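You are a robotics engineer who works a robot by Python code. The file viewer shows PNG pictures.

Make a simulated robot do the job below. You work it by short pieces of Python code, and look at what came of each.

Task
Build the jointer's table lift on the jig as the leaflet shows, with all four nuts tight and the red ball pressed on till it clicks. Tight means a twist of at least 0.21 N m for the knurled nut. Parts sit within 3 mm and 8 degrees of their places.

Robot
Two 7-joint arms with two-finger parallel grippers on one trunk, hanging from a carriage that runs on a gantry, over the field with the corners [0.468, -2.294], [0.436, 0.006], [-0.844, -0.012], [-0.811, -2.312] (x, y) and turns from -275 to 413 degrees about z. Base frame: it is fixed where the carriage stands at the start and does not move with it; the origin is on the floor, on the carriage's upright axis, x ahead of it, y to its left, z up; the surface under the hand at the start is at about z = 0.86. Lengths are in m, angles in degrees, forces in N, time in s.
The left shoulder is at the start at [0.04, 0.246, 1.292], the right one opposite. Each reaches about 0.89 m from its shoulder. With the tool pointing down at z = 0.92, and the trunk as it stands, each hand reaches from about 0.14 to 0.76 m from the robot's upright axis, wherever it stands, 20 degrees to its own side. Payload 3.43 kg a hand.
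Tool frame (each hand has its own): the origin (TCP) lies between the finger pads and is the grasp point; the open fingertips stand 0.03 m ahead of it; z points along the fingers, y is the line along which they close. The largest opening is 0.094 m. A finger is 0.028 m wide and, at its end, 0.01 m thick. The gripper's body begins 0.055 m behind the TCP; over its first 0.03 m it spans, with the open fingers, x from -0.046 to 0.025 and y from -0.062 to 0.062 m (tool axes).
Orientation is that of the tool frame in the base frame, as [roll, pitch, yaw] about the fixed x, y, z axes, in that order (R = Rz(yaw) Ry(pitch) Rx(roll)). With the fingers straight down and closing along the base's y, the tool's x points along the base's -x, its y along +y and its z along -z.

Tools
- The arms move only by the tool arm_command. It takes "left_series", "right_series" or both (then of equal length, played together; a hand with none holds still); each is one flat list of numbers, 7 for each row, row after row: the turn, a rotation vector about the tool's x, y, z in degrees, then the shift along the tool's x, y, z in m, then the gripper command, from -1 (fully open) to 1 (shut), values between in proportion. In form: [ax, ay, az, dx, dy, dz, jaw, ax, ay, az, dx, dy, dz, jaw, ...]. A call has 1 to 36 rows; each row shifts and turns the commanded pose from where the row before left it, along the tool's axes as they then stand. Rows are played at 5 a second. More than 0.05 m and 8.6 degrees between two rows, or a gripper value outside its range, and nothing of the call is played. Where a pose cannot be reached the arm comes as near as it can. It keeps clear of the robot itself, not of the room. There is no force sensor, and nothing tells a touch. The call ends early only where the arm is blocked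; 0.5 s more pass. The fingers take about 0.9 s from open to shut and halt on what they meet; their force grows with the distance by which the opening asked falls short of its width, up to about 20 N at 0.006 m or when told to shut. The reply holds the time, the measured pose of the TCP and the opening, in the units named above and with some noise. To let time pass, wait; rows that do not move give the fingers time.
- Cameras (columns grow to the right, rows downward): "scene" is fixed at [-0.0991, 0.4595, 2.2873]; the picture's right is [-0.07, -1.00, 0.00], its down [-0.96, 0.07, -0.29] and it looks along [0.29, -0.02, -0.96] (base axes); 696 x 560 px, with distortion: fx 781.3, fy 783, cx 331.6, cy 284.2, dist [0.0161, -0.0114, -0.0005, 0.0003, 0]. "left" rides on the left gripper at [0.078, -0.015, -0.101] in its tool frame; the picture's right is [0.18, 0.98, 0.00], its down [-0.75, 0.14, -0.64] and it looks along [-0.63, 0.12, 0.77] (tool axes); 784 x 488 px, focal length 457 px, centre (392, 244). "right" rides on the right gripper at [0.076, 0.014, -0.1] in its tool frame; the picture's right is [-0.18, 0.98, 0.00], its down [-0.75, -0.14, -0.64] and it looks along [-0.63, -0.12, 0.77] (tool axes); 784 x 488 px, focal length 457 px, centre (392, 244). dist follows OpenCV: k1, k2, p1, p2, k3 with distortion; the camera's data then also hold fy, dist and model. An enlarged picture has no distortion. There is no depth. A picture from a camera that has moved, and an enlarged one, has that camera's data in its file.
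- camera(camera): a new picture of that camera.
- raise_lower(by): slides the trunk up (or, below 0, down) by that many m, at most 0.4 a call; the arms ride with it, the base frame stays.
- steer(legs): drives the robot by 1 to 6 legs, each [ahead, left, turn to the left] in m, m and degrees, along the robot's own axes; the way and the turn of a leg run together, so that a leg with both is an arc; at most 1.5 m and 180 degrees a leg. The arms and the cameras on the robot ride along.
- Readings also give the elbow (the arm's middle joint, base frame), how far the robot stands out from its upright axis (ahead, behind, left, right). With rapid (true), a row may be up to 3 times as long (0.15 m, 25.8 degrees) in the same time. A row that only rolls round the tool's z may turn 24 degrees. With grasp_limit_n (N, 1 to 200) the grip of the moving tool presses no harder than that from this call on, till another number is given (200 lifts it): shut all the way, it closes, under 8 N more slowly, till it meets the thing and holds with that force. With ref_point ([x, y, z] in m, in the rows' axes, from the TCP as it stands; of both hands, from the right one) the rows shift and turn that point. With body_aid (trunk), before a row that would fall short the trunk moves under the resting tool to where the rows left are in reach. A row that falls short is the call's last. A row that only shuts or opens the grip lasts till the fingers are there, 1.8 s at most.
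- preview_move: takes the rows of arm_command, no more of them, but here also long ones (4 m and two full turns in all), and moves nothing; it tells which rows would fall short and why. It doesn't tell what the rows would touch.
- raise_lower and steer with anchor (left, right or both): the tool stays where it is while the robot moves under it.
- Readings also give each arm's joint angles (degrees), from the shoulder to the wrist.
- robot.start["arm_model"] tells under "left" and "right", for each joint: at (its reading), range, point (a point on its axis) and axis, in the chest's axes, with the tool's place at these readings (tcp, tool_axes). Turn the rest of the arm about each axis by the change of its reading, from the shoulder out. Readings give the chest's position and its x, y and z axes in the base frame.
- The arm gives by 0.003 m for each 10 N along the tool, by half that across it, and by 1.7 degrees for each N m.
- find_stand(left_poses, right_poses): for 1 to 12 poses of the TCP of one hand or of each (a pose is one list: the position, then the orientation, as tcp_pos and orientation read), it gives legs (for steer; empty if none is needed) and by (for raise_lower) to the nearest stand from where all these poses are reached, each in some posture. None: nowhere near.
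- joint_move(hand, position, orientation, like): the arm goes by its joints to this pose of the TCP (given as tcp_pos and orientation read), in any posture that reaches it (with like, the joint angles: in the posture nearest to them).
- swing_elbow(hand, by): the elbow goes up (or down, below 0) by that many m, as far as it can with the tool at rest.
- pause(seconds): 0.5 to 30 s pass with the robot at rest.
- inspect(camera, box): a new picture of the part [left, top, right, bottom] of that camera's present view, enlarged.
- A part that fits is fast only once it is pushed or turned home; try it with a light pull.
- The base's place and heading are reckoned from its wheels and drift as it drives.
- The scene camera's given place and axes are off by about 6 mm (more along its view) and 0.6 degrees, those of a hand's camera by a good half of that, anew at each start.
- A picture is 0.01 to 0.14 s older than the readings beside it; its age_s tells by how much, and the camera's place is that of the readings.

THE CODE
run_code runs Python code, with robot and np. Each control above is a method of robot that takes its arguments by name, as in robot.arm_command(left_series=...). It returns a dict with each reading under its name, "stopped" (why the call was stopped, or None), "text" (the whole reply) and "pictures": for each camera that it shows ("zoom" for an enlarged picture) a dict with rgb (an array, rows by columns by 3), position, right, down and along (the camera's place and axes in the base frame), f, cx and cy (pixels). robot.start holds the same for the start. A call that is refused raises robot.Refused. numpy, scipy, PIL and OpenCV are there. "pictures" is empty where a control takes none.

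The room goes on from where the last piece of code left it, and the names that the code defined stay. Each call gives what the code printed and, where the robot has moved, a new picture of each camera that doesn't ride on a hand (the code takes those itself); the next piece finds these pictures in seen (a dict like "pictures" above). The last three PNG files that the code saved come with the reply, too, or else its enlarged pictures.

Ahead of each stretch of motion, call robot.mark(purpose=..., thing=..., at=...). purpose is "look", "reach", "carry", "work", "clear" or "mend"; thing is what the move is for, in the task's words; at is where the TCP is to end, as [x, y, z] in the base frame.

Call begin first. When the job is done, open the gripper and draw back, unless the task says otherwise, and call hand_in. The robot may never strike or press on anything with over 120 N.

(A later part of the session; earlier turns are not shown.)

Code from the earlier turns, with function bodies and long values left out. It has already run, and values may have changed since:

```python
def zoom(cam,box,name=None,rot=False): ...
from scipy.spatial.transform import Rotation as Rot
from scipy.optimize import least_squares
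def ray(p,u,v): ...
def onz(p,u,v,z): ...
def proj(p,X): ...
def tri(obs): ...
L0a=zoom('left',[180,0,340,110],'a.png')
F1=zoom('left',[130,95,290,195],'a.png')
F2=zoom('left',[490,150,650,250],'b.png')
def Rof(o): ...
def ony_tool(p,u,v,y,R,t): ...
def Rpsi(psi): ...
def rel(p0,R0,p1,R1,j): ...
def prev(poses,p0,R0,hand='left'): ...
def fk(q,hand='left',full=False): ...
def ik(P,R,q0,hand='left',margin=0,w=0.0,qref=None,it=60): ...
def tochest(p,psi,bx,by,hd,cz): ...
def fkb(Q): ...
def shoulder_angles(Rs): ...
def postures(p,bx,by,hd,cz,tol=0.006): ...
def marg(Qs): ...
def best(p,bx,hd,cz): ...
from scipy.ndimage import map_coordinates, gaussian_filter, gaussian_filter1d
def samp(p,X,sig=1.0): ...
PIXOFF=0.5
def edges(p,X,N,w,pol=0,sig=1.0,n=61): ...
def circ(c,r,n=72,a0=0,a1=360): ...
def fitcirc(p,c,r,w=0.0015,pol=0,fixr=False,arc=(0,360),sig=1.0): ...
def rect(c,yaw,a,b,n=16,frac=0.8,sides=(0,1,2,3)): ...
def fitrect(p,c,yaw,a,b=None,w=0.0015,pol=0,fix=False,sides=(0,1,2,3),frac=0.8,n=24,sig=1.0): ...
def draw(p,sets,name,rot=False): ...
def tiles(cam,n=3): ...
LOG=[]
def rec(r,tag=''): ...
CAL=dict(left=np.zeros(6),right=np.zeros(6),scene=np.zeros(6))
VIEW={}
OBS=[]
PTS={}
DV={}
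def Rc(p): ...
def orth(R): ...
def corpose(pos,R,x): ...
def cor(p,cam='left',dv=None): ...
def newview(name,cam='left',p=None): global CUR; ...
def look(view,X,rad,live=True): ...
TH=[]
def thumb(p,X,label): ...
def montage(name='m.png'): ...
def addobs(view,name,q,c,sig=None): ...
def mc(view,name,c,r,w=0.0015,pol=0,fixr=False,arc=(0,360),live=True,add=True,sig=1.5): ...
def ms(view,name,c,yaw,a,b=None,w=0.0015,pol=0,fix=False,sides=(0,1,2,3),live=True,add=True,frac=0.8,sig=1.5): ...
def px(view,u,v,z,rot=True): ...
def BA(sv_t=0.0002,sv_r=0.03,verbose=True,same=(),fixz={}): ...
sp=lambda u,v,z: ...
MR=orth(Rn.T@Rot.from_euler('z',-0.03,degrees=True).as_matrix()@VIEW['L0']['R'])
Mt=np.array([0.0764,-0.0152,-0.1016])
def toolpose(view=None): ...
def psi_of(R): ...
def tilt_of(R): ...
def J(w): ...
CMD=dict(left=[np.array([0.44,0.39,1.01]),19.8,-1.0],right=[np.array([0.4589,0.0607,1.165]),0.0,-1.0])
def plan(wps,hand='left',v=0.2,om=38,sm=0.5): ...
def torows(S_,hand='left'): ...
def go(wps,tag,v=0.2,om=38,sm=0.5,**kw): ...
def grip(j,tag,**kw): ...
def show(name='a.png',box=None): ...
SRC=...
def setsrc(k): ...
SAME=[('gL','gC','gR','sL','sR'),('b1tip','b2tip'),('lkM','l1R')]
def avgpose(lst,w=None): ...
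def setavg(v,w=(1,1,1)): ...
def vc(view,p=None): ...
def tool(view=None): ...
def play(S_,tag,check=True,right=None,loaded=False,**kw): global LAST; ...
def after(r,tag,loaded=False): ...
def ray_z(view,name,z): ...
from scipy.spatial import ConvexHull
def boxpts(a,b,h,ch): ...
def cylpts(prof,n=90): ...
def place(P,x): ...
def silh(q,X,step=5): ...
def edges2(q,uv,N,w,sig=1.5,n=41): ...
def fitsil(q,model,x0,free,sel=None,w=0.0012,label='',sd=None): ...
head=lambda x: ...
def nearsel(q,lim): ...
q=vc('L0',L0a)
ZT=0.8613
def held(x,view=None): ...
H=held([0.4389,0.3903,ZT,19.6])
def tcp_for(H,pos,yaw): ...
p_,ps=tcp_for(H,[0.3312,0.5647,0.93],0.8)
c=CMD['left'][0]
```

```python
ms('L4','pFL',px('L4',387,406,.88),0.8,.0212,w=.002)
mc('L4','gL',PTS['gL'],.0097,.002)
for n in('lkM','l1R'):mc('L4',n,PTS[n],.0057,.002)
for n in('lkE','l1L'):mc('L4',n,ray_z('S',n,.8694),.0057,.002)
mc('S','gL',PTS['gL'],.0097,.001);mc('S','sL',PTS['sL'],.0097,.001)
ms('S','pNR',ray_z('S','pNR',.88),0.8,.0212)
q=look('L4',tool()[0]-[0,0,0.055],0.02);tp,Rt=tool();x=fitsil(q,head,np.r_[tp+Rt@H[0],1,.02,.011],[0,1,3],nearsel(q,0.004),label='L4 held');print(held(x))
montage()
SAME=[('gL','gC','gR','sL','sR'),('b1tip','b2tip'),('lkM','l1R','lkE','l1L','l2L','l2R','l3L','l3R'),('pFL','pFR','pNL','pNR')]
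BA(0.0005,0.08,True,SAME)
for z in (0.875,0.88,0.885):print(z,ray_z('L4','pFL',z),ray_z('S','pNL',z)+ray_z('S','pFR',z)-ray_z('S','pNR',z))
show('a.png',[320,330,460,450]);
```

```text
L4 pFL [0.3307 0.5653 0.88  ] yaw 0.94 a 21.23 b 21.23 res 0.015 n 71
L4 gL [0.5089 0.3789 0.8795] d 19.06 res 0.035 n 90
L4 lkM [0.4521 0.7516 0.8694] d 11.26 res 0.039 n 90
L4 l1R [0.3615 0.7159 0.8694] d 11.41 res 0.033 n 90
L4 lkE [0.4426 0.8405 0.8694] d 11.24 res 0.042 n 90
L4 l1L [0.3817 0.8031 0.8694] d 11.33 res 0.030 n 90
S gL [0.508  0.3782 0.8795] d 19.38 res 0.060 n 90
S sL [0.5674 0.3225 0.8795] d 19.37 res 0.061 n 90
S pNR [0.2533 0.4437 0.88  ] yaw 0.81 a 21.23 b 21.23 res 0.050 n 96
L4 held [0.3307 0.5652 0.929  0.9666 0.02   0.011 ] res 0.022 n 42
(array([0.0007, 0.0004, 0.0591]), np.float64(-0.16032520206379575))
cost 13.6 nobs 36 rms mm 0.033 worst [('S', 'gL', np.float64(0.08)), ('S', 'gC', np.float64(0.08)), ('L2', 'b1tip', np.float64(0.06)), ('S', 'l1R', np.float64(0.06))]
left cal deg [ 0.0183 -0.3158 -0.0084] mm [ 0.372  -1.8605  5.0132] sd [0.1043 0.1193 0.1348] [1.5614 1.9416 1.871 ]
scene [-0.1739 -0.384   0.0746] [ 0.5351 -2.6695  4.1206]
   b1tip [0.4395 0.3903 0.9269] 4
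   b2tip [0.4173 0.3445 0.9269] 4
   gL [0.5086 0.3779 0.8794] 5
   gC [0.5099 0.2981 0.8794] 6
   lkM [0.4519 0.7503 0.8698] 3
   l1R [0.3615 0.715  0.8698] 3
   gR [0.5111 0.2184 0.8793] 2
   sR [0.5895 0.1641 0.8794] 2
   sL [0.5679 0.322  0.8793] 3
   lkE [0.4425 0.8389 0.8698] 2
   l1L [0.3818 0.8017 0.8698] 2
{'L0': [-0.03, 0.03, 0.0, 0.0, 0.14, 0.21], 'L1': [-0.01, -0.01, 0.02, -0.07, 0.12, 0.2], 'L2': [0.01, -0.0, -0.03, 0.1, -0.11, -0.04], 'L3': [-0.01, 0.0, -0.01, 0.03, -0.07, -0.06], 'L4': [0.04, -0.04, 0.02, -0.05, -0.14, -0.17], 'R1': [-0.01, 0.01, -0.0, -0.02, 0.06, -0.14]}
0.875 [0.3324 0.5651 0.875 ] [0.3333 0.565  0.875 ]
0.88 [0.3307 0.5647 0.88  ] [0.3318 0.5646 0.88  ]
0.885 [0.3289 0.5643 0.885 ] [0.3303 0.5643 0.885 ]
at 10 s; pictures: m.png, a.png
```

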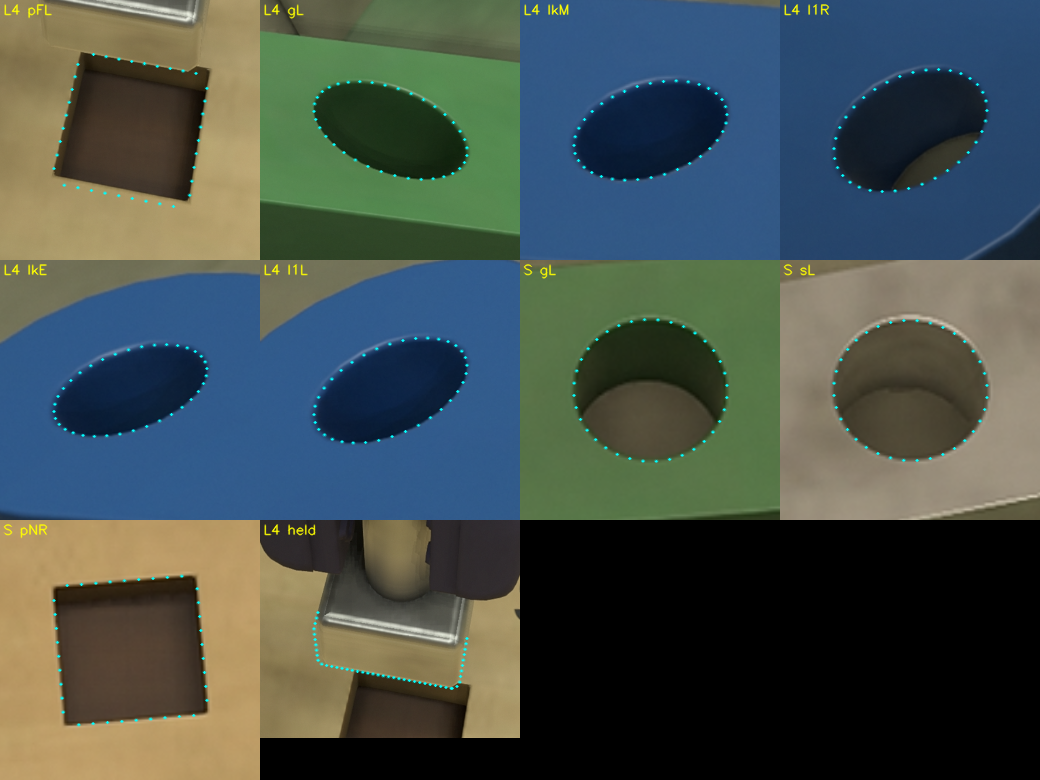

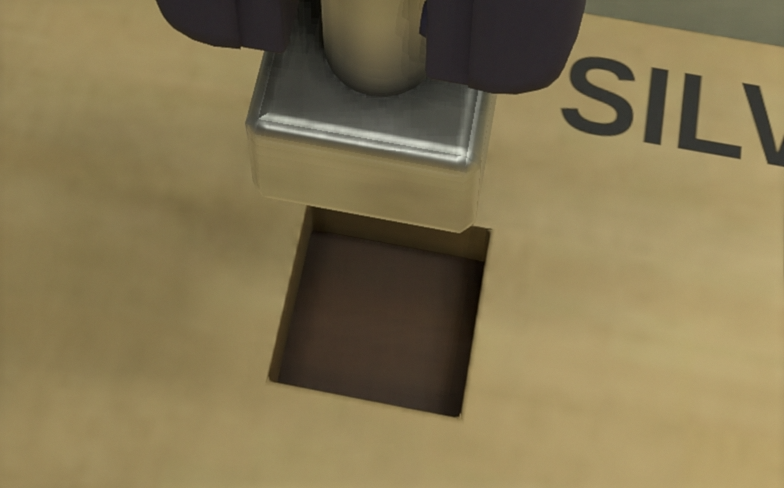

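```python
ms('L4','pFL',[0.3317,0.5647,0.88],0.9,.0212,w=.001,sides=(1,2,3))
z=look('L4',[0.3317,0.5647,0.88],0.02)
for n,u,v,r_,zz in [('hexFL',255,335,.0053,.884)]: print(px('L4',u,v,zz))
ms('L4','pFR',ray_z('S','pFR',.88),0.9,.0212,w=.0015,sides=(0,1),fix=True,add=False,frac=0.5)
montage()
for z in (0.875,0.88,0.885):print(z,ray_z('L4','pFL',z),ray_z('S','pNL',z)+ray_z('S','pFR',z)-ray_z('S','pNR',z))
zz=vc('L4',show('a.png',[320,330,460,450]))
A=onz(zz,784-492,488-229,0.88);print(A,[onz(zz,784-484,488-262,z) for z in(0.874,0.872,0.87)])
zs=look('S',ray_z('S','pFR',.88),0.02)
for z in (0.874,0.872,0.87):print(z,fitrect(zs,ray_z('S','pFR',.88)*[1,1,0]+[0,0,z],0.9,.0212,w=0.0008,fix=True,sides=(0,),sig=1.5),ray_z('S','pFR',.88))
```

```text
L4 pFL [0.3317 0.5647 0.88  ] yaw 0.87 a 21.22 b 21.22 res 0.012 n 72
[0.3508 0.635  0.884 ]
L4 pFR [0.3342 0.4043 0.88  ] yaw 0.85 a 21.20 b 21.20 res 0.030 n 48
0.875 [0.3336 0.5651 0.875 ] [0.3333 0.565  0.875 ]
0.88 [0.3317 0.5647 0.88  ] [0.3318 0.5646 0.88  ]
0.885 [0.3299 0.5644 0.885 ] [0.3303 0.5643 0.885 ]
[0.3426 0.5542 0.88  ] [array([0.341 , 0.5546, 0.874 ]), array([0.3418, 0.5546, 0.872 ]), array([0.3426, 0.5547, 0.87  ])]
0.874 (array([0.3344, 0.4051, 0.874 ]), np.float64(-4.02852951862149), 0.0212, 0.0212, 1.3292834344091897e-08, 2) [0.3342 0.4051 0.88  ]
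0.872 (array([0.3334, 0.405 , 0.872 ]), np.float64(0.6236521617418684), 0.0212, 0.0212, 6.167750953873282e-05, 21) [0.3342 0.4051 0.88  ]
0.87 (array([0.334 , 0.4051, 0.87  ]), np.float64(0.5461495486537524), 0.0212, 0.0212, 5.430624497327133e-05, 20) [0.3342 0.4051 0.88  ]
at 10 s; pictures: m.png, a.png
```

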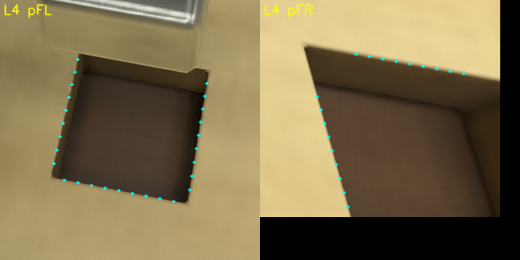

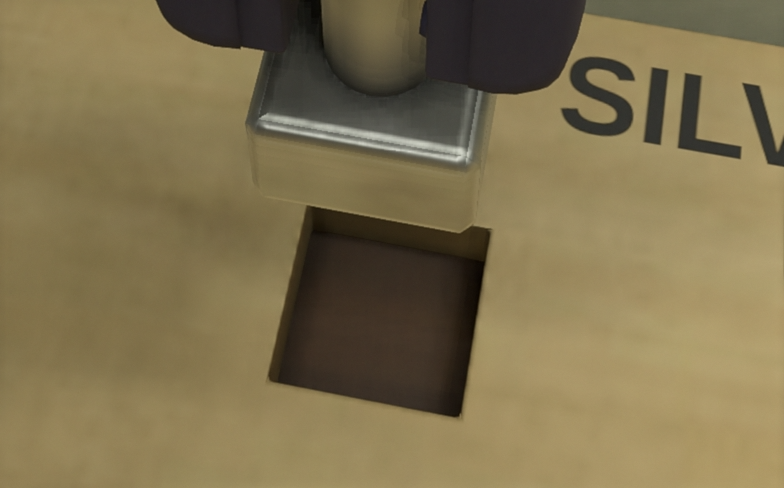

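```python
ms('L4','pFR',[0.3339,0.4051,0.881],0.87,.0212,w=.001,sides=(0,1),fix=True,frac=0.5);TH.clear()
BA(0.0005,0.08,False,SAME);print(PTS['pFR'])
ZJ=PTS['pFR'][2];PTS['pFL']=ray_z('L4','pFL',ZJ);print(PTS['pFL'])
H=(np.array([0.0007,0.0003,0.0591]),-0.17)
p_,ps=tcp_for(H,np.r_[PTS['pFL'][:2],ZJ+0.005],0.87)
go([(p_,ps-0.1,None,0.08)],'L5')
def chk_pocket(name,H):
    tp,Rt=tool();q=look(CUR,tp+Rt@H[0],0.02)
    x=fitsil(q,head,np.r_[tp+Rt@H[0],psi_of(Rt)+H[1],.02,.011],[0,1,3],nearsel(q,0.004),label=CUR+' held');print('held',held(x))
    return x
x=chk_pocket('pFL',H)
for n in('l1R','lkM','gL','l1L'):mc(CUR,n,PTS[n],.0057 if n[0]=='l' else .0097,.0015)
zz=vc(CUR,zoom('left',[320,60,480,160]));draw(zz,[rect(PTS['pFL'],0.87,.0212,.0212,12,1)[0]],'a.png',True);montage()
```

```text
L4 pFR [0.3338 0.405  0.881 ] yaw 1.13 a 21.20 b 21.20 res 0.041 n 48
cost 13.8 nobs 38 rms mm 0.033 worst [('S', 'gL', np.float64(0.08)), ('S', 'gC', np.float64(0.07)), ('S', 'l1R', np.float64(0.07)), ('L2', 'b1tip', np.float64(0.06))]
left cal deg [ 0.0244 -0.3139 -0.0149] mm [ 0.4029 -1.884   5.059 ] sd [0.1036 0.1192 0.1341] [1.5602 1.9411 1.8687]
[0.3337 0.4051 0.8811]
[0.3313 0.5647 0.8811]
L5 t=11.5 w=9.1 cmd [0.332  0.5644 0.9452] 0.9 | err cam [-2.5  1.3 -2.2] rd [-1.9  0.6 -1. ] dpsi 0.21 tilt [-0.24 -0.04] q [  88   92 -104  101  -75   -3  100] cz 1.2932
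L5 held [0.3298 0.5649 0.8851 0.868  0.02   0.011 ] res 0.023 n 70
held (array([ 0.0005, -0.0001,  0.0591]), np.float64(-0.20997310161062577))
L5 l1R [0.3621 0.7156 0.8695] d 11.43 res 0.037 n 90
L5 lkM [0.4531 0.7512 0.8695] d 11.27 res 0.045 n 90
L5 gL [0.5092 0.377  0.8793] d 19.03 res 0.036 n 61
numpy/_core/fromnumeric.py:3860: RuntimeWarning: Mean of empty slice.
  return _methods._mean(a, axis=axis, dtype=dtype,
numpy/_core/_methods.py:144: RuntimeWarning: invalid value encountered in scalar divide
  ret = ret.dtype.type(ret / rcount)
L5 l1L [0.3818 0.8019 0.8695] d 11.40 res nan n 0
at 12 s; pictures: scene, a.png, m.png
```

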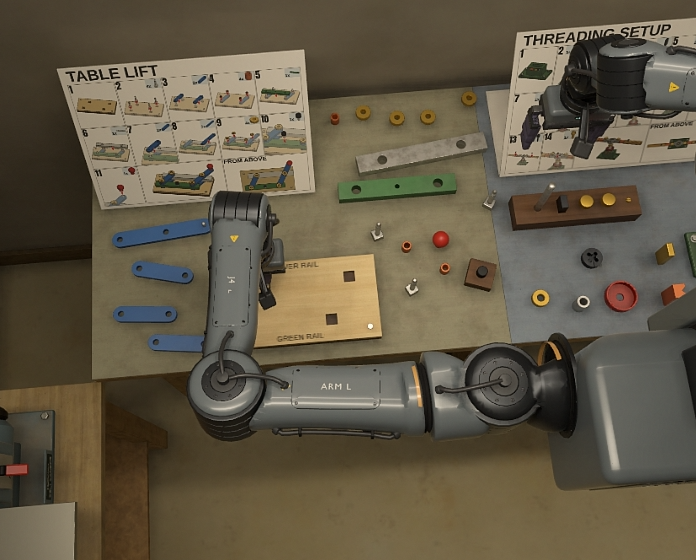

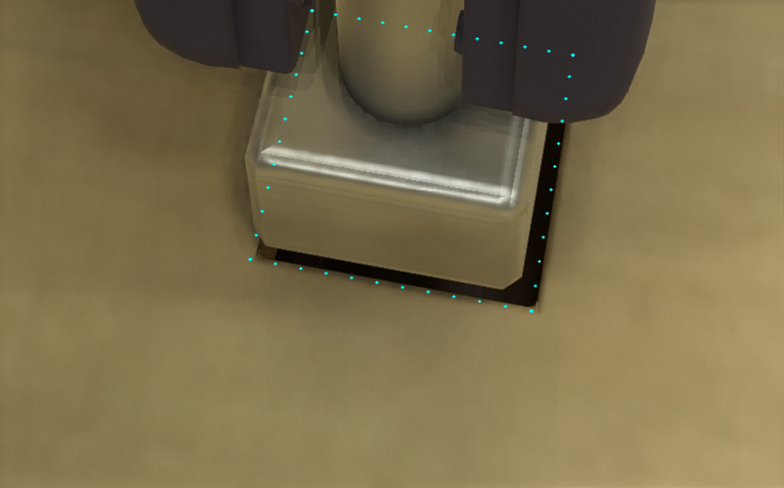

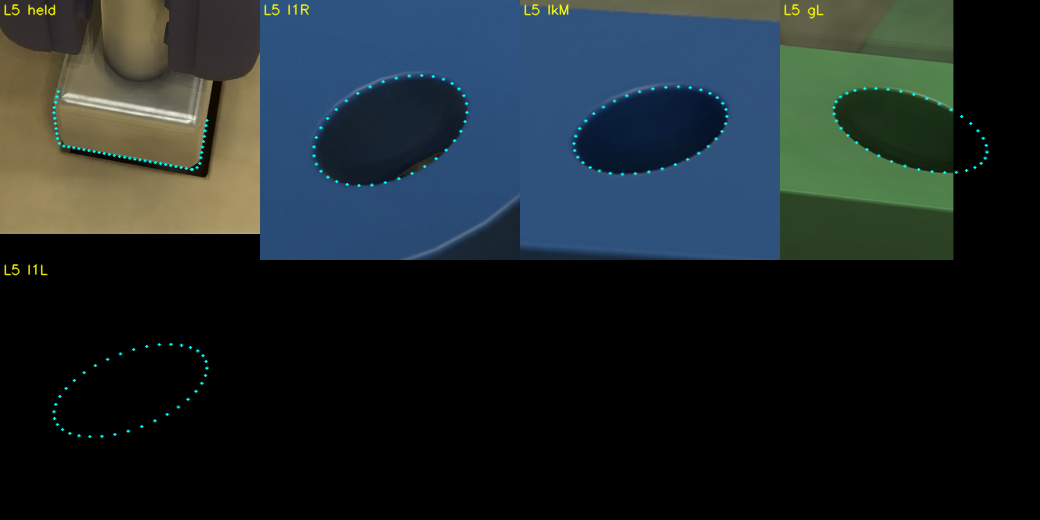

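```python
OBS[:]=[o for o in OBS if not(o[0]=='L5' and o[1]=='l1L')]
def inview(view,X,m=8):
    q=vc(view);u,v=proj(q,X);H_,W=VIEW[view]['p']['rgb'].shape[:2];return (np.asarray(X)-q['position'])@q['along']>0 and m<u<W-m and m<v<H_-m
def resect(view=None,st=0.0007,sr=0.1):
    view=view or CUR;v=VIEW[view];obs=[o for o in OBS if o[0]==view and o[1] in GOOD]
    X=np.array([PTS[o[1]] for o in obs]);U=np.array([o[2] for o in obs]);S_=np.array([o[3] for o in obs])*1.3;pv=np.array([np.radians(sr)]*3+[st]*3)
    def ro(x):
        pos,R=corpose(v['pos'],v['R'],CAL[v['cam']]+x);d=(X-pos)@R;return (d[:,:2]/d[:,2:]-U)/S_[:,None]
    def f(x):
        e=ro(x);return np.r_[(e/(1+(e**2).sum(1,keepdims=True)/9)**.25).ravel(),x/pv]
    so=least_squares(f,np.zeros(6),x_scale=1e-3);DV[view]=so.x;tp,Rt=tool(view)
    print('resect',view,{o[1]:round(float(e),1) for o,e in zip(obs,np.linalg.norm(ro(so.x),axis=1))},'shift',np.round(v['R']@so.x[3:]*1e3,2),'rot',np.round(np.degrees(so.x[:3]),2),'| tool-cmd',np.round((tp-SRC[view]['cmd'][0])*1e3,2),'dpsi %.2f'%((psi_of(Rt)-psi_of(SRC[view]['cmd'][1])+180)%360-180),'tilt',np.round(tilt_of(Rt),2))
for v in SRC:setavg(v,(1,1,0.5))
ms('L5','pFL',PTS['pFL'],0.87,.0212,w=.0006,sides=(2,3),fix=True,frac=0.5)
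BA(0.0006,0.08,False,SAME);GOOD=set(PTS)
resect();x=chk_pocket('pFL',H);print(PTS['pFL'],(PTS['pFL']-x[:3])*1e3);montage()
```

```text
L5 pFL [0.3311 0.5645 0.8811] yaw 0.78 a 21.20 b 21.20 res 0.011 n 46
cost 15.8 nobs 43 rms mm 0.033 worst [('S', 'gL', np.float64(0.09)), ('S', 'gC', np.float64(0.08)), ('L2', 'b1tip', np.float64(0.07)), ('S', 'l1R', np.float64(0.06))]
left cal deg [ 0.0587 -0.2979 -0.0385] mm [ 0.5347 -1.5715  5.1628] sd [0.0983 0.1164 0.1309] [1.5896 1.9461 1.8838]
resect L5 {'l1R': 0.1, 'lkM': 0.2, 'gL': 0.1, 'pFL': 0.1} shift [ 0.2   0.21 -0.31] rot [ 0.02 -0.02 -0.03] | tool-cmd [-1.57  0.94 -1.62] dpsi 0.18 tilt [-0.21 -0.07]
L5 held [0.3299 0.5653 0.8845 0.9194 0.02   0.011 ] res 0.023 n 70
held (array([0.0003, 0.0001, 0.0591]), np.float64(-0.19741066974143484))
[0.3313 0.5648 0.8812] [ 1.3928 -0.5762 -3.263 ]
at 12 s; pictures: m.png
```

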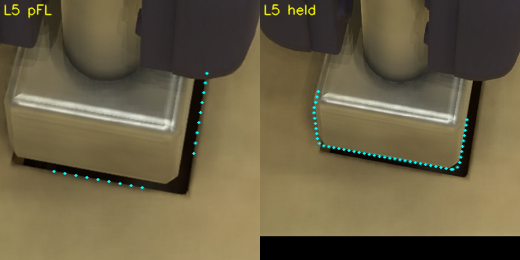

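```python
def dmove(d,tag,dpsi=0,v=0.03,jaw=None,sm=0.3,**kw):
    return go([(CMD['left'][0]+np.asarray(d),CMD['left'][1]+dpsi,jaw,v)],tag,sm=sm,**kw)
dmove([0.0014,-0.0006,-0.002],'L6')
setavg('L6',(1,1,0.3))
for n in('l1R','lkM'):mc(CUR,n,PTS[n],.0057,.0015)
ms(CUR,'pFL',PTS['pFL'],0.87,.0212,w=.0008,sides=(2,3),fix=True,frac=0.5)
resect();x=chk_pocket('pFL',H);print((PTS['pFL']-x[:3])*1e3);TH.clear()
zz=vc(CUR,zoom('left',[320,60,480,160]));draw(zz,[rect(PTS['pFL'],0.87,.0212,.0212,12,1)[0]],'a.png',True);
```

```text
L6 t=12.2 w=9.1 cmd [0.3334 0.5638 0.9432] 0.9 | err cam [-1.5  1.2 -1.3] rd [-0.5  0.4 -0.7] dpsi 0.25 tilt [-0.2  -0.12] q [  88   92 -104  101  -75   -3  100] cz 1.2932
L6 l1R [0.361  0.7154 0.8697] d 11.35 res 0.037 n 90
L6 lkM [0.4512 0.7508 0.8697] d 11.20 res 0.036 n 90
L6 pFL [0.3312 0.5653 0.8812] yaw 0.98 a 21.20 b 21.20 res 0.012 n 48
resect L6 {'l1R': 0.3, 'lkM': 0.1, 'pFL': 0.3} shift [-0.04 -0.46  0.26] rot [-0.   -0.03  0.05] | tool-cmd [-0.88  0.17 -0.63] dpsi 0.16 tilt [-0.17 -0.1 ]
L6 held [0.332  0.564  0.8835 0.6942 0.02   0.011 ] res 0.022 n 75
held (array([0.0003, 0.0002, 0.0591]), np.float64(-0.4080994717201445))
[-0.7329  0.7343 -2.2511]
at 12 s; pictures: scene, a.png
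```

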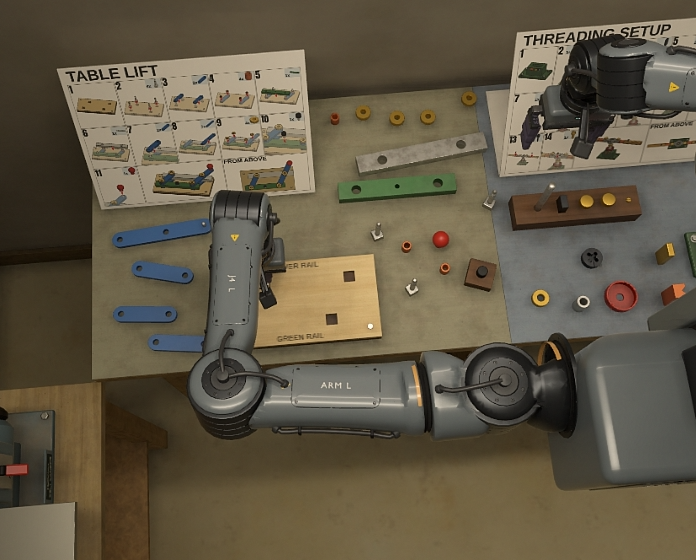

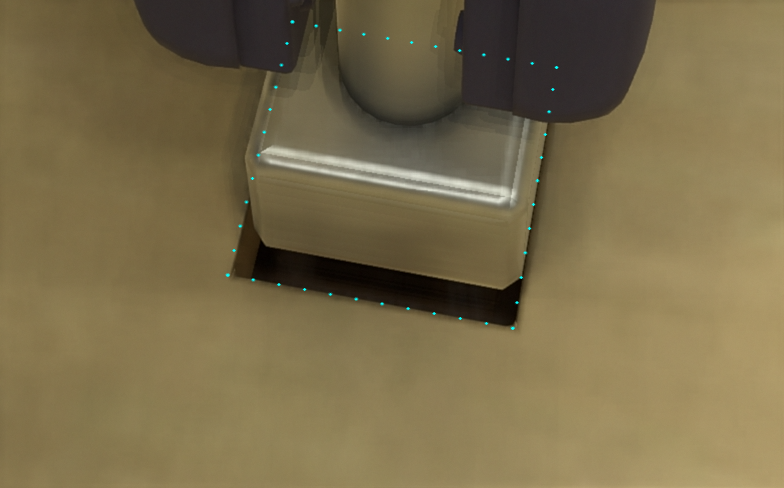

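```python
c=CMD['left'][0]
go([(c+[-0.0005,0.0006,-0.001],None,None,0.01),(c+[-0.0005,0.0006,-0.0125],None,None,0.02)],'L7',sm=0.3)
setavg('L7',(1,1,0))
for n in('l1R','lkM'):mc(CUR,n,PTS[n],.0057,.0015)
resect();print(tool()[0]+tool()[1]@H[0]);TH.clear()
zz=vc(CUR,zoom('left',[320,60,480,160]));draw(zz,[rect(PTS['pFL'],0.87,.0212,.0212,12,1)[0]],'a.png',True);
```

```text
L7 t=13.4 w=9.1 cmd [0.3329 0.5644 0.9307] 0.9 | err cam [-1.8  0.8  1.1] rd [-2.4  0.1  0.6] dpsi 0.16 tilt [-0.39 -0.2 ] q [  87   91 -104  101  -73   -3  100] cz 1.2934
L7 l1R [0.3596 0.7145 0.8697] d 11.25 res 0.027 n 90
L7 lkM [0.4491 0.7495 0.8697] d 11.04 res 0.046 n 76
resect L7 {'l1R': 0.1, 'lkM': 0.3} shift [ 0.77 -0.24  0.63] rot [-0.1  -0.03  0.06] | tool-cmd [-1.13  0.18  1.58] dpsi 0.10 tilt [-0.3  -0.16]
[0.3307 0.5647 0.8732]
at 13 s; pictures: scene, a.png
```

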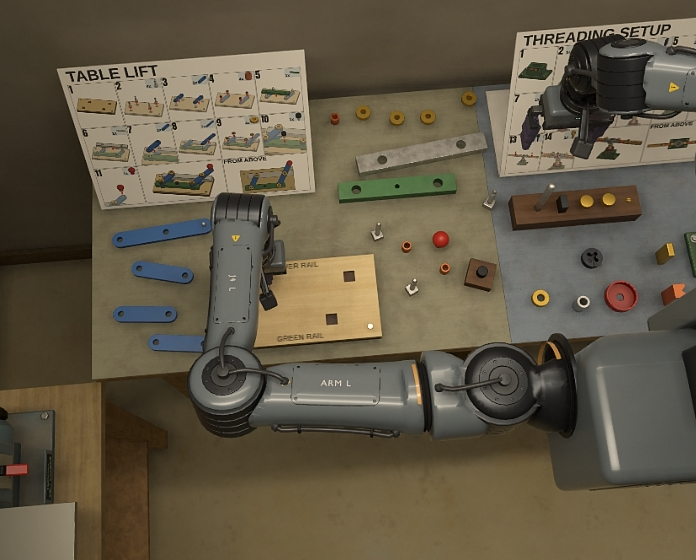

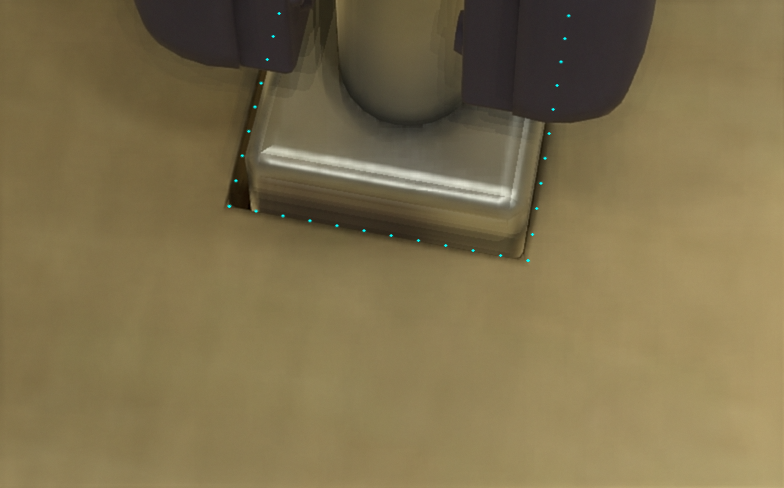

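```python
robot.mark(purpose='clear',thing='first bolt',at=[0.333,0.564,0.99])
grip(J(0.034),'L8',loaded=True)
for n in('l1R','lkM'):mc(CUR,n,PTS[n],.0057,.0015)
ms(CUR,'pFL',PTS['pFL'],0.87,.0212,w=.0008,sides=(1,2),fix=True,frac=0.5,add=False)
resect()
zz=vc(CUR,zoom('left',[300,40,500,290]));tp_=np.r_[PTS['pFL'][:2],0.9367]
draw(zz,[rect(PTS['pFL'],0.87,.0212,.0212,12,1)[0],circ(tp_,.0026,24)[0]],'a.png',True);
# remaining bolts in the scene picture
q=vc('S')
b3=onz(q,320+329/3.48,200+279/3.48,0.9269);b4=onz(q,320+608/3.48,70+421/3.48,0.9269)
b3=mc('S','b3tip',b3,.0023,.001,-1);b4=mc('S','b4tip',b4,.0023,.001,-1)
ms('S','b2h',np.r_[PTS['b2tip'][:2],.8722],18.7,.0185,add=False,sides=(1,2,3))
ms('S','b3h',np.r_[b3[:2],.8722],35,.0185,add=False,w=.002);ms('S','b4h',np.r_[b4[:2],.8722],-25,.0185,add=False,w=.002)
montage()
```

```text
L8 t=14.5 w=34.1 cmd [0.3329 0.5644 0.9307] 0.9 | err cam [-0.6  0.9 -1.7] rd [ 0.6  1.4 -0.7] dpsi 0.16 tilt [ 0.04 -0.24] q [  87   91 -104  101  -72   -3  100] cz 1.2932
L8 l1R [0.3606 0.7155 0.8697] d 11.24 res 0.029 n 90
L8 lkM [0.45   0.7504 0.8697] d 11.02 res 0.051 n 77
L8 pFL [0.3309 0.5649 0.8812] yaw 0.24 a 21.20 b 21.20 res 0.029 n 41
resect L8 {'l1R': 0.9, 'lkM': 1.0} shift [ 0.01 -0.76  0.44] rot [-0.09 -0.05  0.05] | tool-cmd [ 0.16  0.33 -0.65] dpsi 0.09 tilt [ 0.13 -0.23]
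S b3tip [0.3042 0.289  0.9269] d 4.45 res 0.063 n 90
S b4tip [0.4664 0.1221 0.9269] d 4.76 res 0.088 n 88
S b2h [0.4174 0.3448 0.8722] yaw 18.52 a 17.51 b 17.51 res 0.040 n 66
S b3h [0.3041 0.2889 0.8722] yaw 26.46 a 17.53 b 17.53 res 0.040 n 77
S b4h [0.4673 0.1215 0.8722] yaw -33.40 a 18.64 b 18.64 res 0.060 n 72
at 14 s; pictures: scene, a.png, m.png
```

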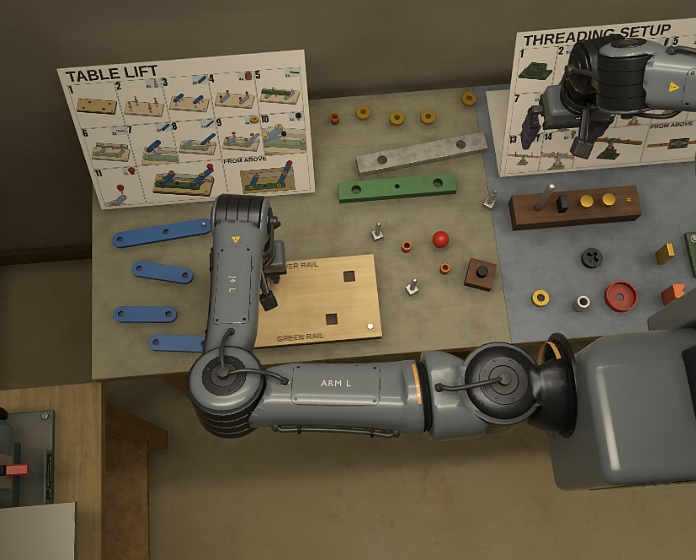

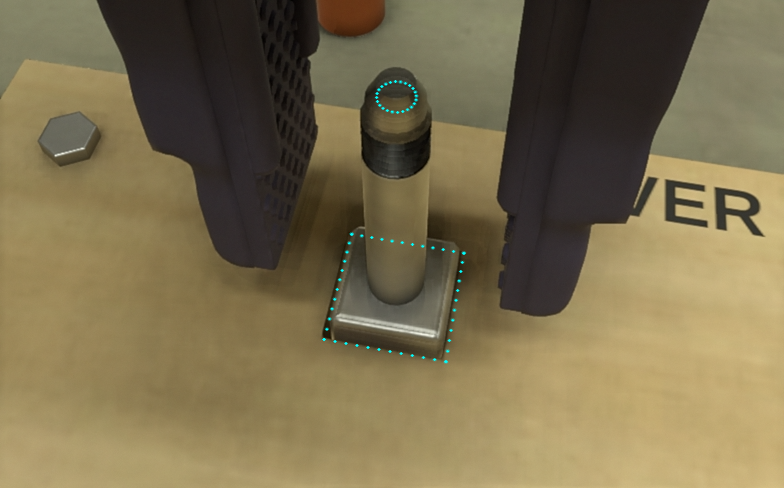

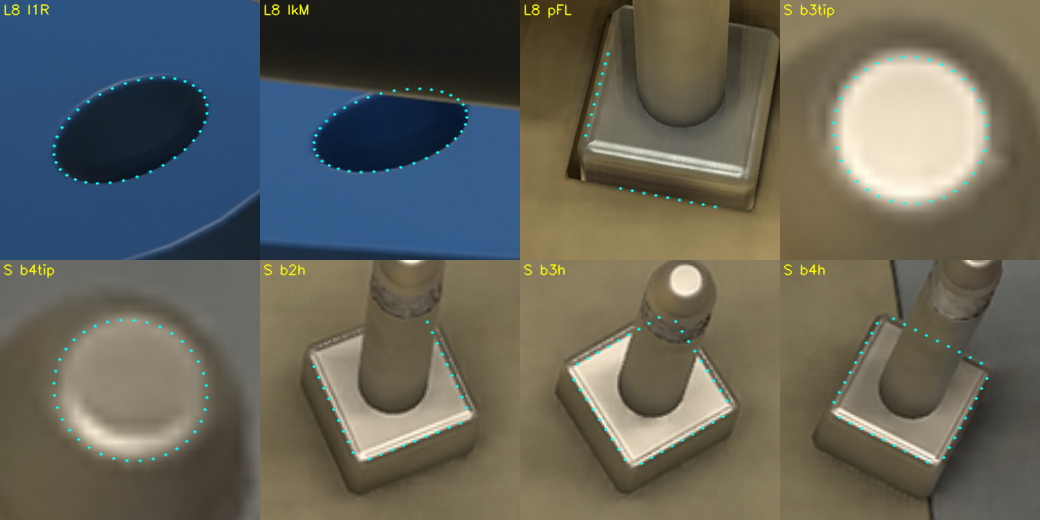

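```python
ZF=0.8733
robot.mark(purpose='reach',thing='second bolt',at=[0.417,0.345,0.921])
c=CMD['left'][0];g_=np.r_[PTS['b2tip'][:2]+[0.0007,0],0.9215]
go([(c+[0,0,0.057],None,None,0.12),(g_+[0,0,0.063],-71.4,None),(g_,None,None,0.09)],'L9')
setavg(CUR,(1,1,0.5));show('a.png')
for n in ['b2tip','b3tip','b4tip','gR','gC','pFR']:print(n,inview(CUR,PTS[n]),[784,488]-proj(vc(CUR),PTS[n]))
```

```text
L9 t=18.5 w=34.1 cmd [0.4181 0.3447 0.9215] -71.4 | err cam [1.8 0.1 0.2] rd [ 0.8 -0.6 -0.2] dpsi 0.11 tilt [-0.04  0.26] q [  95   61 -116  110  -69   -5   67] cz 1.2882
b2tip True [393.2342 248.6604]
b3tip False [897.7175 269.6228]
b4tip False [508.8237 -51.7263]
gR True [355.0509  85.053 ]
gC True [264.78   168.8363]
pFR False [606.057 745.273]
at 18 s; pictures: scene, a.png
```

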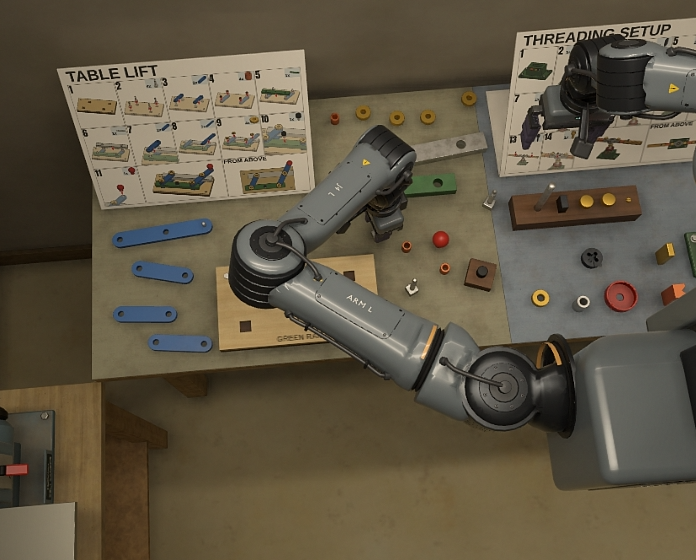

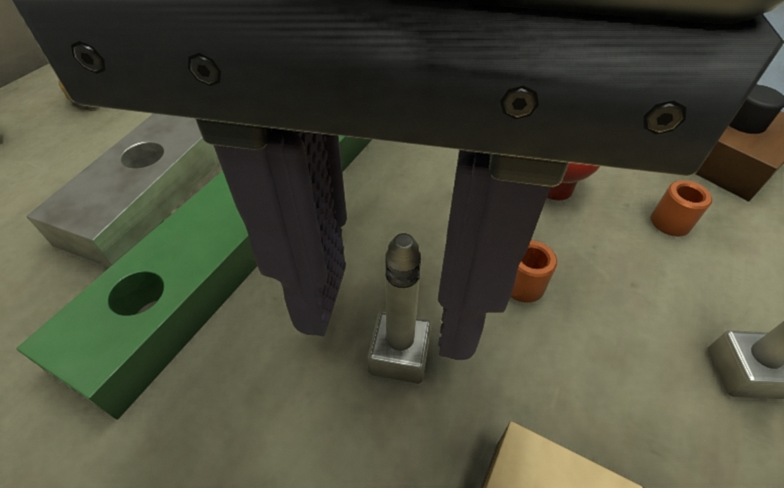

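```python
mc(CUR,'b2tip',px(CUR,403,241.5,.9269),.0026,.0006,0)
mc(CUR,'gL',px(CUR,136,293,.8794),.0097,.0015);mc(CUR,'sL',px(CUR,142,155,.8794),.0097,.0015)
montage()
OBS[:]=[o for o in OBS if not(o[0] in('L7','L8') and o[1]=='lkM')]
SAME[1]=('b1tip','b2tip','b3tip','b4tip')
BA(0.0006,0.08,True,SAME)
tp,Rt=tool();print(tp,Rt.T@(PTS['b2tip']-tp))
def fingers():
    tp,Rt=tool('L0');a=vc('L0',F1);b=vc('L0',F2)
    d1=Rt.T@ray(a,557,96);d2=Rt.T@ray(b,299,83);o=Rt.T@(a['position']-tp)
    s=np.linalg.lstsq(np.c_[-d1,d2],np.array([0,0.094,0]),rcond=None)[0];print('cam',o,'tips',o+s[0]*d1,o+s[1]*d2,ony_tool(a,568,480,(o+s[0]*d1)[1],Rt,tp))
fingers()
```

```text
L9 b2tip [0.4163 0.3411 0.9269] d 5.32 res 0.012 n 62
L9 gL [0.507  0.3744 0.8794] d 19.14 res 0.035 n 90
L9 sL [0.566  0.3189 0.8794] d 19.08 res 0.028 n 90
cost 25.3 nobs 51 rms mm 0.032 worst [('S', 'gL', np.float64(0.09)), ('S', 'gC', np.float64(0.09)), ('L2', 'b1tip', np.float64(0.07)), ('L0', 'b1tip', np.float64(0.06))]
left cal deg [ 0.0902 -0.2938 -0.0217] mm [ 0.3204 -4.0375  3.7664] sd [0.0795 0.0901 0.0944] [0.5043 1.4839 1.7147]
scene [-0.2416 -0.3627  0.0238] [ 1.1378 -1.4757 -1.3292]
   b1tip [0.4373 0.3893 0.9257] 4
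   b2tip [0.4151 0.3433 0.9257] 5
   gL [0.5067 0.3769 0.8777] 7
   gC [0.5081 0.2967 0.8777] 6
   lkM [0.4494 0.7507 0.8681] 5
   l1R [0.3587 0.7153 0.8681] 7
   gR [0.5094 0.2167 0.8777] 2
   sR [0.5881 0.1622 0.8777] 2
   sL [0.5663 0.3208 0.8777] 4
   lkE [0.4399 0.8396 0.8681] 2
   l1L [0.379  0.8023 0.8681] 2
   pFR [0.3311 0.4041 0.8799] 2
   pFL [0.3285 0.5641 0.8799] 3
{'L0': [-0.04, 0.04, -0.02, -0.34, 0.5, -0.3], 'L1': [0.01, 0.01, 0.02, 0.12, 0.0, 0.34], 'L2': [0.02, 0.01, -0.03, 0.39, -0.25, 0.08], 'L3': [0.0, 0.02, -0.01, 0.32, -0.22, 0.12], 'L4': [0.03, -0.02, 0.02, -0.16, -0.27, -0.48], 'L5': [0.04, -0.02, -0.06, 0.31, -0.28, 0.45], 'L6': [0.01, -0.02, 0.02, -0.33, -0.2, -0.21], 'L7': [-0.05, -0.02, 0.03, -0.23, 0.71, 0.15], 'L8': [-0.0, -0.03, 0.0, -0.31, 0.04, 0.21], 'L9': [-0.01, 0.02, 0.02, 0.24, -0.21, -0.23], 'R1': [-0.0, 0.01, -0.0, -0.13, 0.05, -0.23]}
[0.4193 0.3449 0.9215] [-0.0002 -0.0045 -0.0041]
cam [ 0.0771 -0.015  -0.0961] tips [ 0.0142 -0.0477  0.0291] [0.0142 0.0463 0.0291] [-0.0136 -0.0477  0.0294]
at 18 s; pictures: m.png
```

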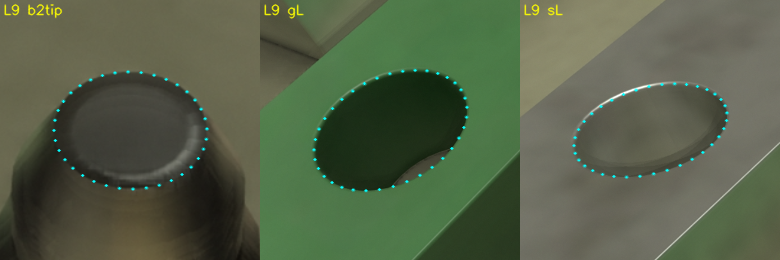

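```python
def nrm(p,u,v): return np.array([(u-p['cx'])/p['f'],(v-p['cy'])/p['f'],1])
FR_=[nrm(F1,557,96),nrm(F2,299,83),nrm(F1,568,480)]
def fing(c):
    o,R=corpose(Mt,MR,c);d1,d2,d3=[R@d for d in FR_];s=np.linalg.lstsq(np.c_[-d1,d2],np.array([0,0.094,0]),rcond=None)[0]
    A,B=o+s[0]*d1,o+s[1]*d2;C=o+d3*(A[1]-o[1])/d3[1];return np.array([(A[0]+C[0])/2,(A[1]+B[1])/2,(A[2]+B[2])/2-0.029])
import inspect as _i
def BA(sv_t=0.0006,sv_r=0.08,verbose=False,use=None):
    global GOOD,ZT,ZJ,ZF
    same=SAME;cnt={};OB=[o for o in OBS if use is None or use(o)]
    for o in OB:cnt[o[1]]=cnt.get(o[1],0)+1
    names=[n for n in cnt if cnt[n]>1];obs=[o for o in OB if o[1] in names];views=sorted({o[0] for o in obs if VIEW[o[0]]['cam']!='scene'})
    cams=['left','right','scene'];pi={n:i for i,n in enumerate(names)};vi={v:i for i,v in enumerate(views)}
    ic=np.array([cams.index(VIEW[o[0]]['cam']) for o in obs]);iv=np.array([vi.get(o[0],len(views)) for o in obs]);ip=np.array([pi[o[1]] for o in obs])
    POS=np.array([VIEW[o[0]]['pos'] for o in obs]);RR=np.array([VIEW[o[0]]['R'] for o in obs]);U=np.array([o[2] for o in obs]);SG=np.array([o[3] for o in obs])
    pr=np.array([[np.radians(.3)]*3+[.003]*3]*2+[[np.radians(.6)]*3+[.006,.006,.012]]);pv=np.array([np.radians(sv_r)]*3+[sv_t]*3)
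    prs=np.array([(pi[a],pi[b]) for g_ in same for a,b in zip([n for n in g_ if n in pi],[n for n in g_ if n in pi][1:])])
    def un(x):return x[:18].reshape(3,6),x[18:18+6*len(views)].reshape(-1,6),x[18+6*len(views):].reshape(-1,3)
    def ro(x):
        C,D,X=un(x);c=C[ic]+np.r_[D,np.zeros((1,6))][iv]
        pos=POS+np.einsum('nij,nj->ni',RR,c[:,3:]);R=RR@Rot.from_rotvec(c[:,:3]).as_matrix();d=np.einsum('nji,nj->ni',R,X[ip]-pos)
        return (d[:,:2]/d[:,2:]-U)/SG[:,None],d[:,2]
    def f(x):
        C,D,X=un(x);e=ro(x)[0];e=e/(1+(e**2).sum(1,keepdims=True)/9)**.25
        return np.r_[e.ravel(),(C/pr).ravel(),(D/pv).ravel(),(X[prs[:,0],2]-X[prs[:,1],2])/1e-4,fing(C[0])/[4e-4,2e-4,1e-4]]
    x0=np.r_[np.array([CAL[c] for c in cams]).ravel(),np.array([DV.get(v,np.zeros(6)) for v in views]).ravel(),np.array([PTS[n] for n in names]).ravel()]
    so=least_squares(f,x0,x_scale=1e-3,method='lm');C,D,X=un(so.x)
    for i,c in enumerate(cams):CAL[c]=C[i].copy()
    for v in views:DV[v]=D[vi[v]].copy()
    for n in names:PTS[n]=X[pi[n]].copy()
    GOOD=set(names)
    for g_ in same:
        zs=[PTS[n][2] for n in g_ if n in pi]
        for n in g_:
            if zs and cnt.get(n)==1:PTS[n]=ray_z([o[0] for o in OB if o[1]==n][0],n,np.mean(zs));GOOD.add(n)
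    ZT=PTS['gL'][2]-0.0181;ZJ=PTS['pFR'][2];ZF=ZJ-0.008
    e,dep=ro(so.x);em=np.linalg.norm(e,axis=1)*SG*dep*1e3
    print('BA cost %.1f nobs %d rms %.3f'%(2*so.cost,len(obs),np.sqrt((em**2).mean())),'worst',[(obs[i][0],obs[i][1],round(float(em[i]),2)) for i in np.argsort(-em)[:3]],'| cal',np.round(np.degrees(C[0,:3]),2),np.round(C[0,3:]*1e3,2),'fing',np.round(fing(C[0])*1e3,2),'ZT %.4f ZJ %.4f'%(ZT,ZJ))
    if verbose:print({n:np.round(PTS[n],4).tolist() for n in GOOD})
BA(verbose=True)
tp,Rt=tool();d=PTS['b2tip']-tp;print(Rt.T@d,d)
c=CMD['left'][0];n_=c+[d[0],d[1],0]
play([np.r_[(c+n_)/2,-71.4,J(.034)],np.r_[n_,-71.4,J(.03)],np.r_[n_,-71.4,1]],'L10');setavg(CUR,(1,1,0.5))
mc(CUR,'gL',PTS['gL'],.0097,.0015);mc(CUR,'sL',PTS['sL'],.0097,.0015);resect()
q=look(CUR,np.r_[PTS['b2tip'][:2],0.87],0.02);x=fitsil(q,head,np.r_[PTS['b2tip'][:2],ZT,18.6,.02,.011],[0,1,3],nearsel(q,0.004),label='b2');H=held(x);print(H);montage()
```

```text
BA cost 27.0 nobs 51 rms 0.033 worst [('S', 'gC', 0.09), ('S', 'gL', 0.09), ('L2', 'b1tip', 0.07)] | cal [ 0.09 -0.28 -0.02] [ 0.8  -3.79  3.9 ] fing [ 0.1  -0.09  0.  ] ZT 0.8596 ZJ 0.8799
{'pNL': [0.2481, 0.6035, 0.8799], 'l3L': [0.233, 0.7718, 0.8682], 'sL': [0.5664, 0.3213, 0.8777], 'sR': [0.5883, 0.1627, 0.8777], 'pFR': [0.3312, 0.4046, 0.8799], 'b4tip': [0.4645, 0.1203, 0.9257], 'b2tip': [0.4153, 0.3438, 0.9257], 'l2L': [0.2918, 0.837, 0.8682], 'b3tip': [0.3016, 0.2878, 0.9257], 'lkE': [0.44, 0.8402, 0.8682], 'l1L': [0.3791, 0.8029, 0.8682], 'gR': [0.5096, 0.2172, 0.8777], 'gL': [0.5068, 0.3774, 0.8777], 'b1tip': [0.4374, 0.3899, 0.9257], 'pFL': [0.3287, 0.5647, 0.8799], 'l2R': [0.2852, 0.7477, 0.8682], 'lkM': [0.4495, 0.7512, 0.8682], 'pNR': [0.2507, 0.4433, 0.8799], 'l1R': [0.3589, 0.7158, 0.8682], 'l3R': [0.2235, 0.6828, 0.8682], 'gC':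 [0.5082, 0.2972, 0.8777]}
[-0.0003 -0.0039 -0.0042] [-0.0036 -0.0015  0.0042]
L10 t=19.8 w=9.2 cmd [0.4145 0.3432 0.9215] -71.4 | err cam [ 2.4 -0.7  0.9] rd [ 0.2 -0.7  0.8] dpsi 0.02 tilt [ 0.09 -0.07] q [  95   62 -116  111  -69   -5   67] cz 1.2882
L10 gL [0.507  0.3763 0.8777] d 19.30 res 0.038 n 90
L10 sL [0.5664 0.3203 0.8777] d 19.24 res 0.034 n 90
resect L10 {'gL': 0.4, 'sL': 0.3} shift [-0.15  0.85 -0.  ] rot [ 0.01  0.05 -0.02] | tool-cmd [0.95 0.37 0.65] dpsi 0.06 tilt [ 0.09 -0.04]
b2 [ 0.4154  0.3444  0.8596 17.9817  0.02    0.011 ] res 0.023 n 75
(array([0.0009, 0.0002, 0.0625]), np.float64(89.31962783333361))
at 20 s; pictures: scene, m.png
```

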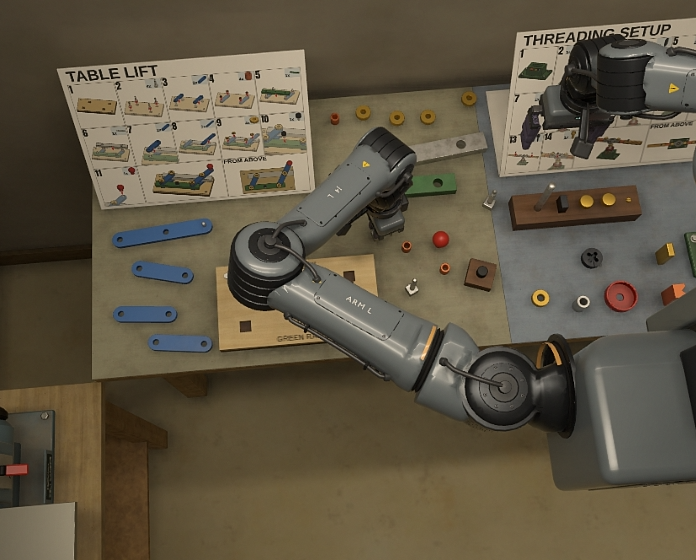

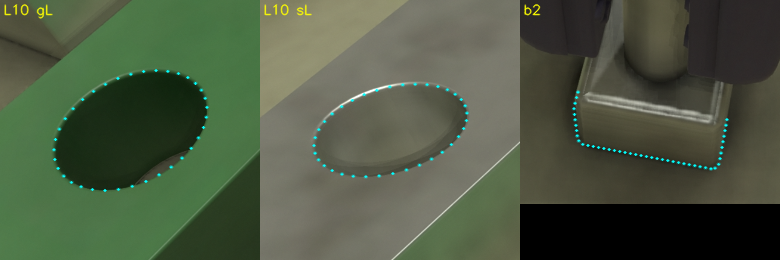

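```python
JY=0.87
def wrap90(a): return (a+45)%90-45
def carry_bolt(pk,H,tag,psi0,thing,lift=0.057,**kw):
    yaw=psi0+H[1];yaw=JY+90*round((yaw-JY)/90)
    p_,ps=tcp_for(H,np.r_[PTS[pk][:2],ZJ+0.005],yaw)
    robot.mark(purpose='carry',thing=thing,at=(p_-[0,0,0.013]).tolist())
    c=CMD['left'][0]
    go([(c+[0,0,lift],None,None,0.12),(np.r_[p_[:2],c[2]+lift],ps,None),(p_,None,None,0.06)],tag,**kw);setavg(CUR,(1,1,0.5))
    show('a.png');print({n:np.round([784,488]-proj(vc(CUR),PTS[n])).tolist() for n in GOOD if inview(CUR,PTS[n])})
carry_bolt('pNL',H,'L11',-89,'second bolt')
```

```text
L11 t=23.3 w=9.2 cmd [0.248  0.6026 0.9475] -88.4 | err cam [ 2.5 -0.5 -1. ] rd [ 0.1 -1.1 -0.3] dpsi 0.07 tilt [0.12 0.25] q [ 75 106 -94 108 -71  -2   3] cz 1.2938
{'pNL': [391.0, 363.0], 'pFR': [333.0, 71.0], 'gL': [124.0, 29.0], 'pFL': [237.0, 251.0], 'pNR': [443.0, 119.0]}
at 23 s; pictures: scene, a.png
```

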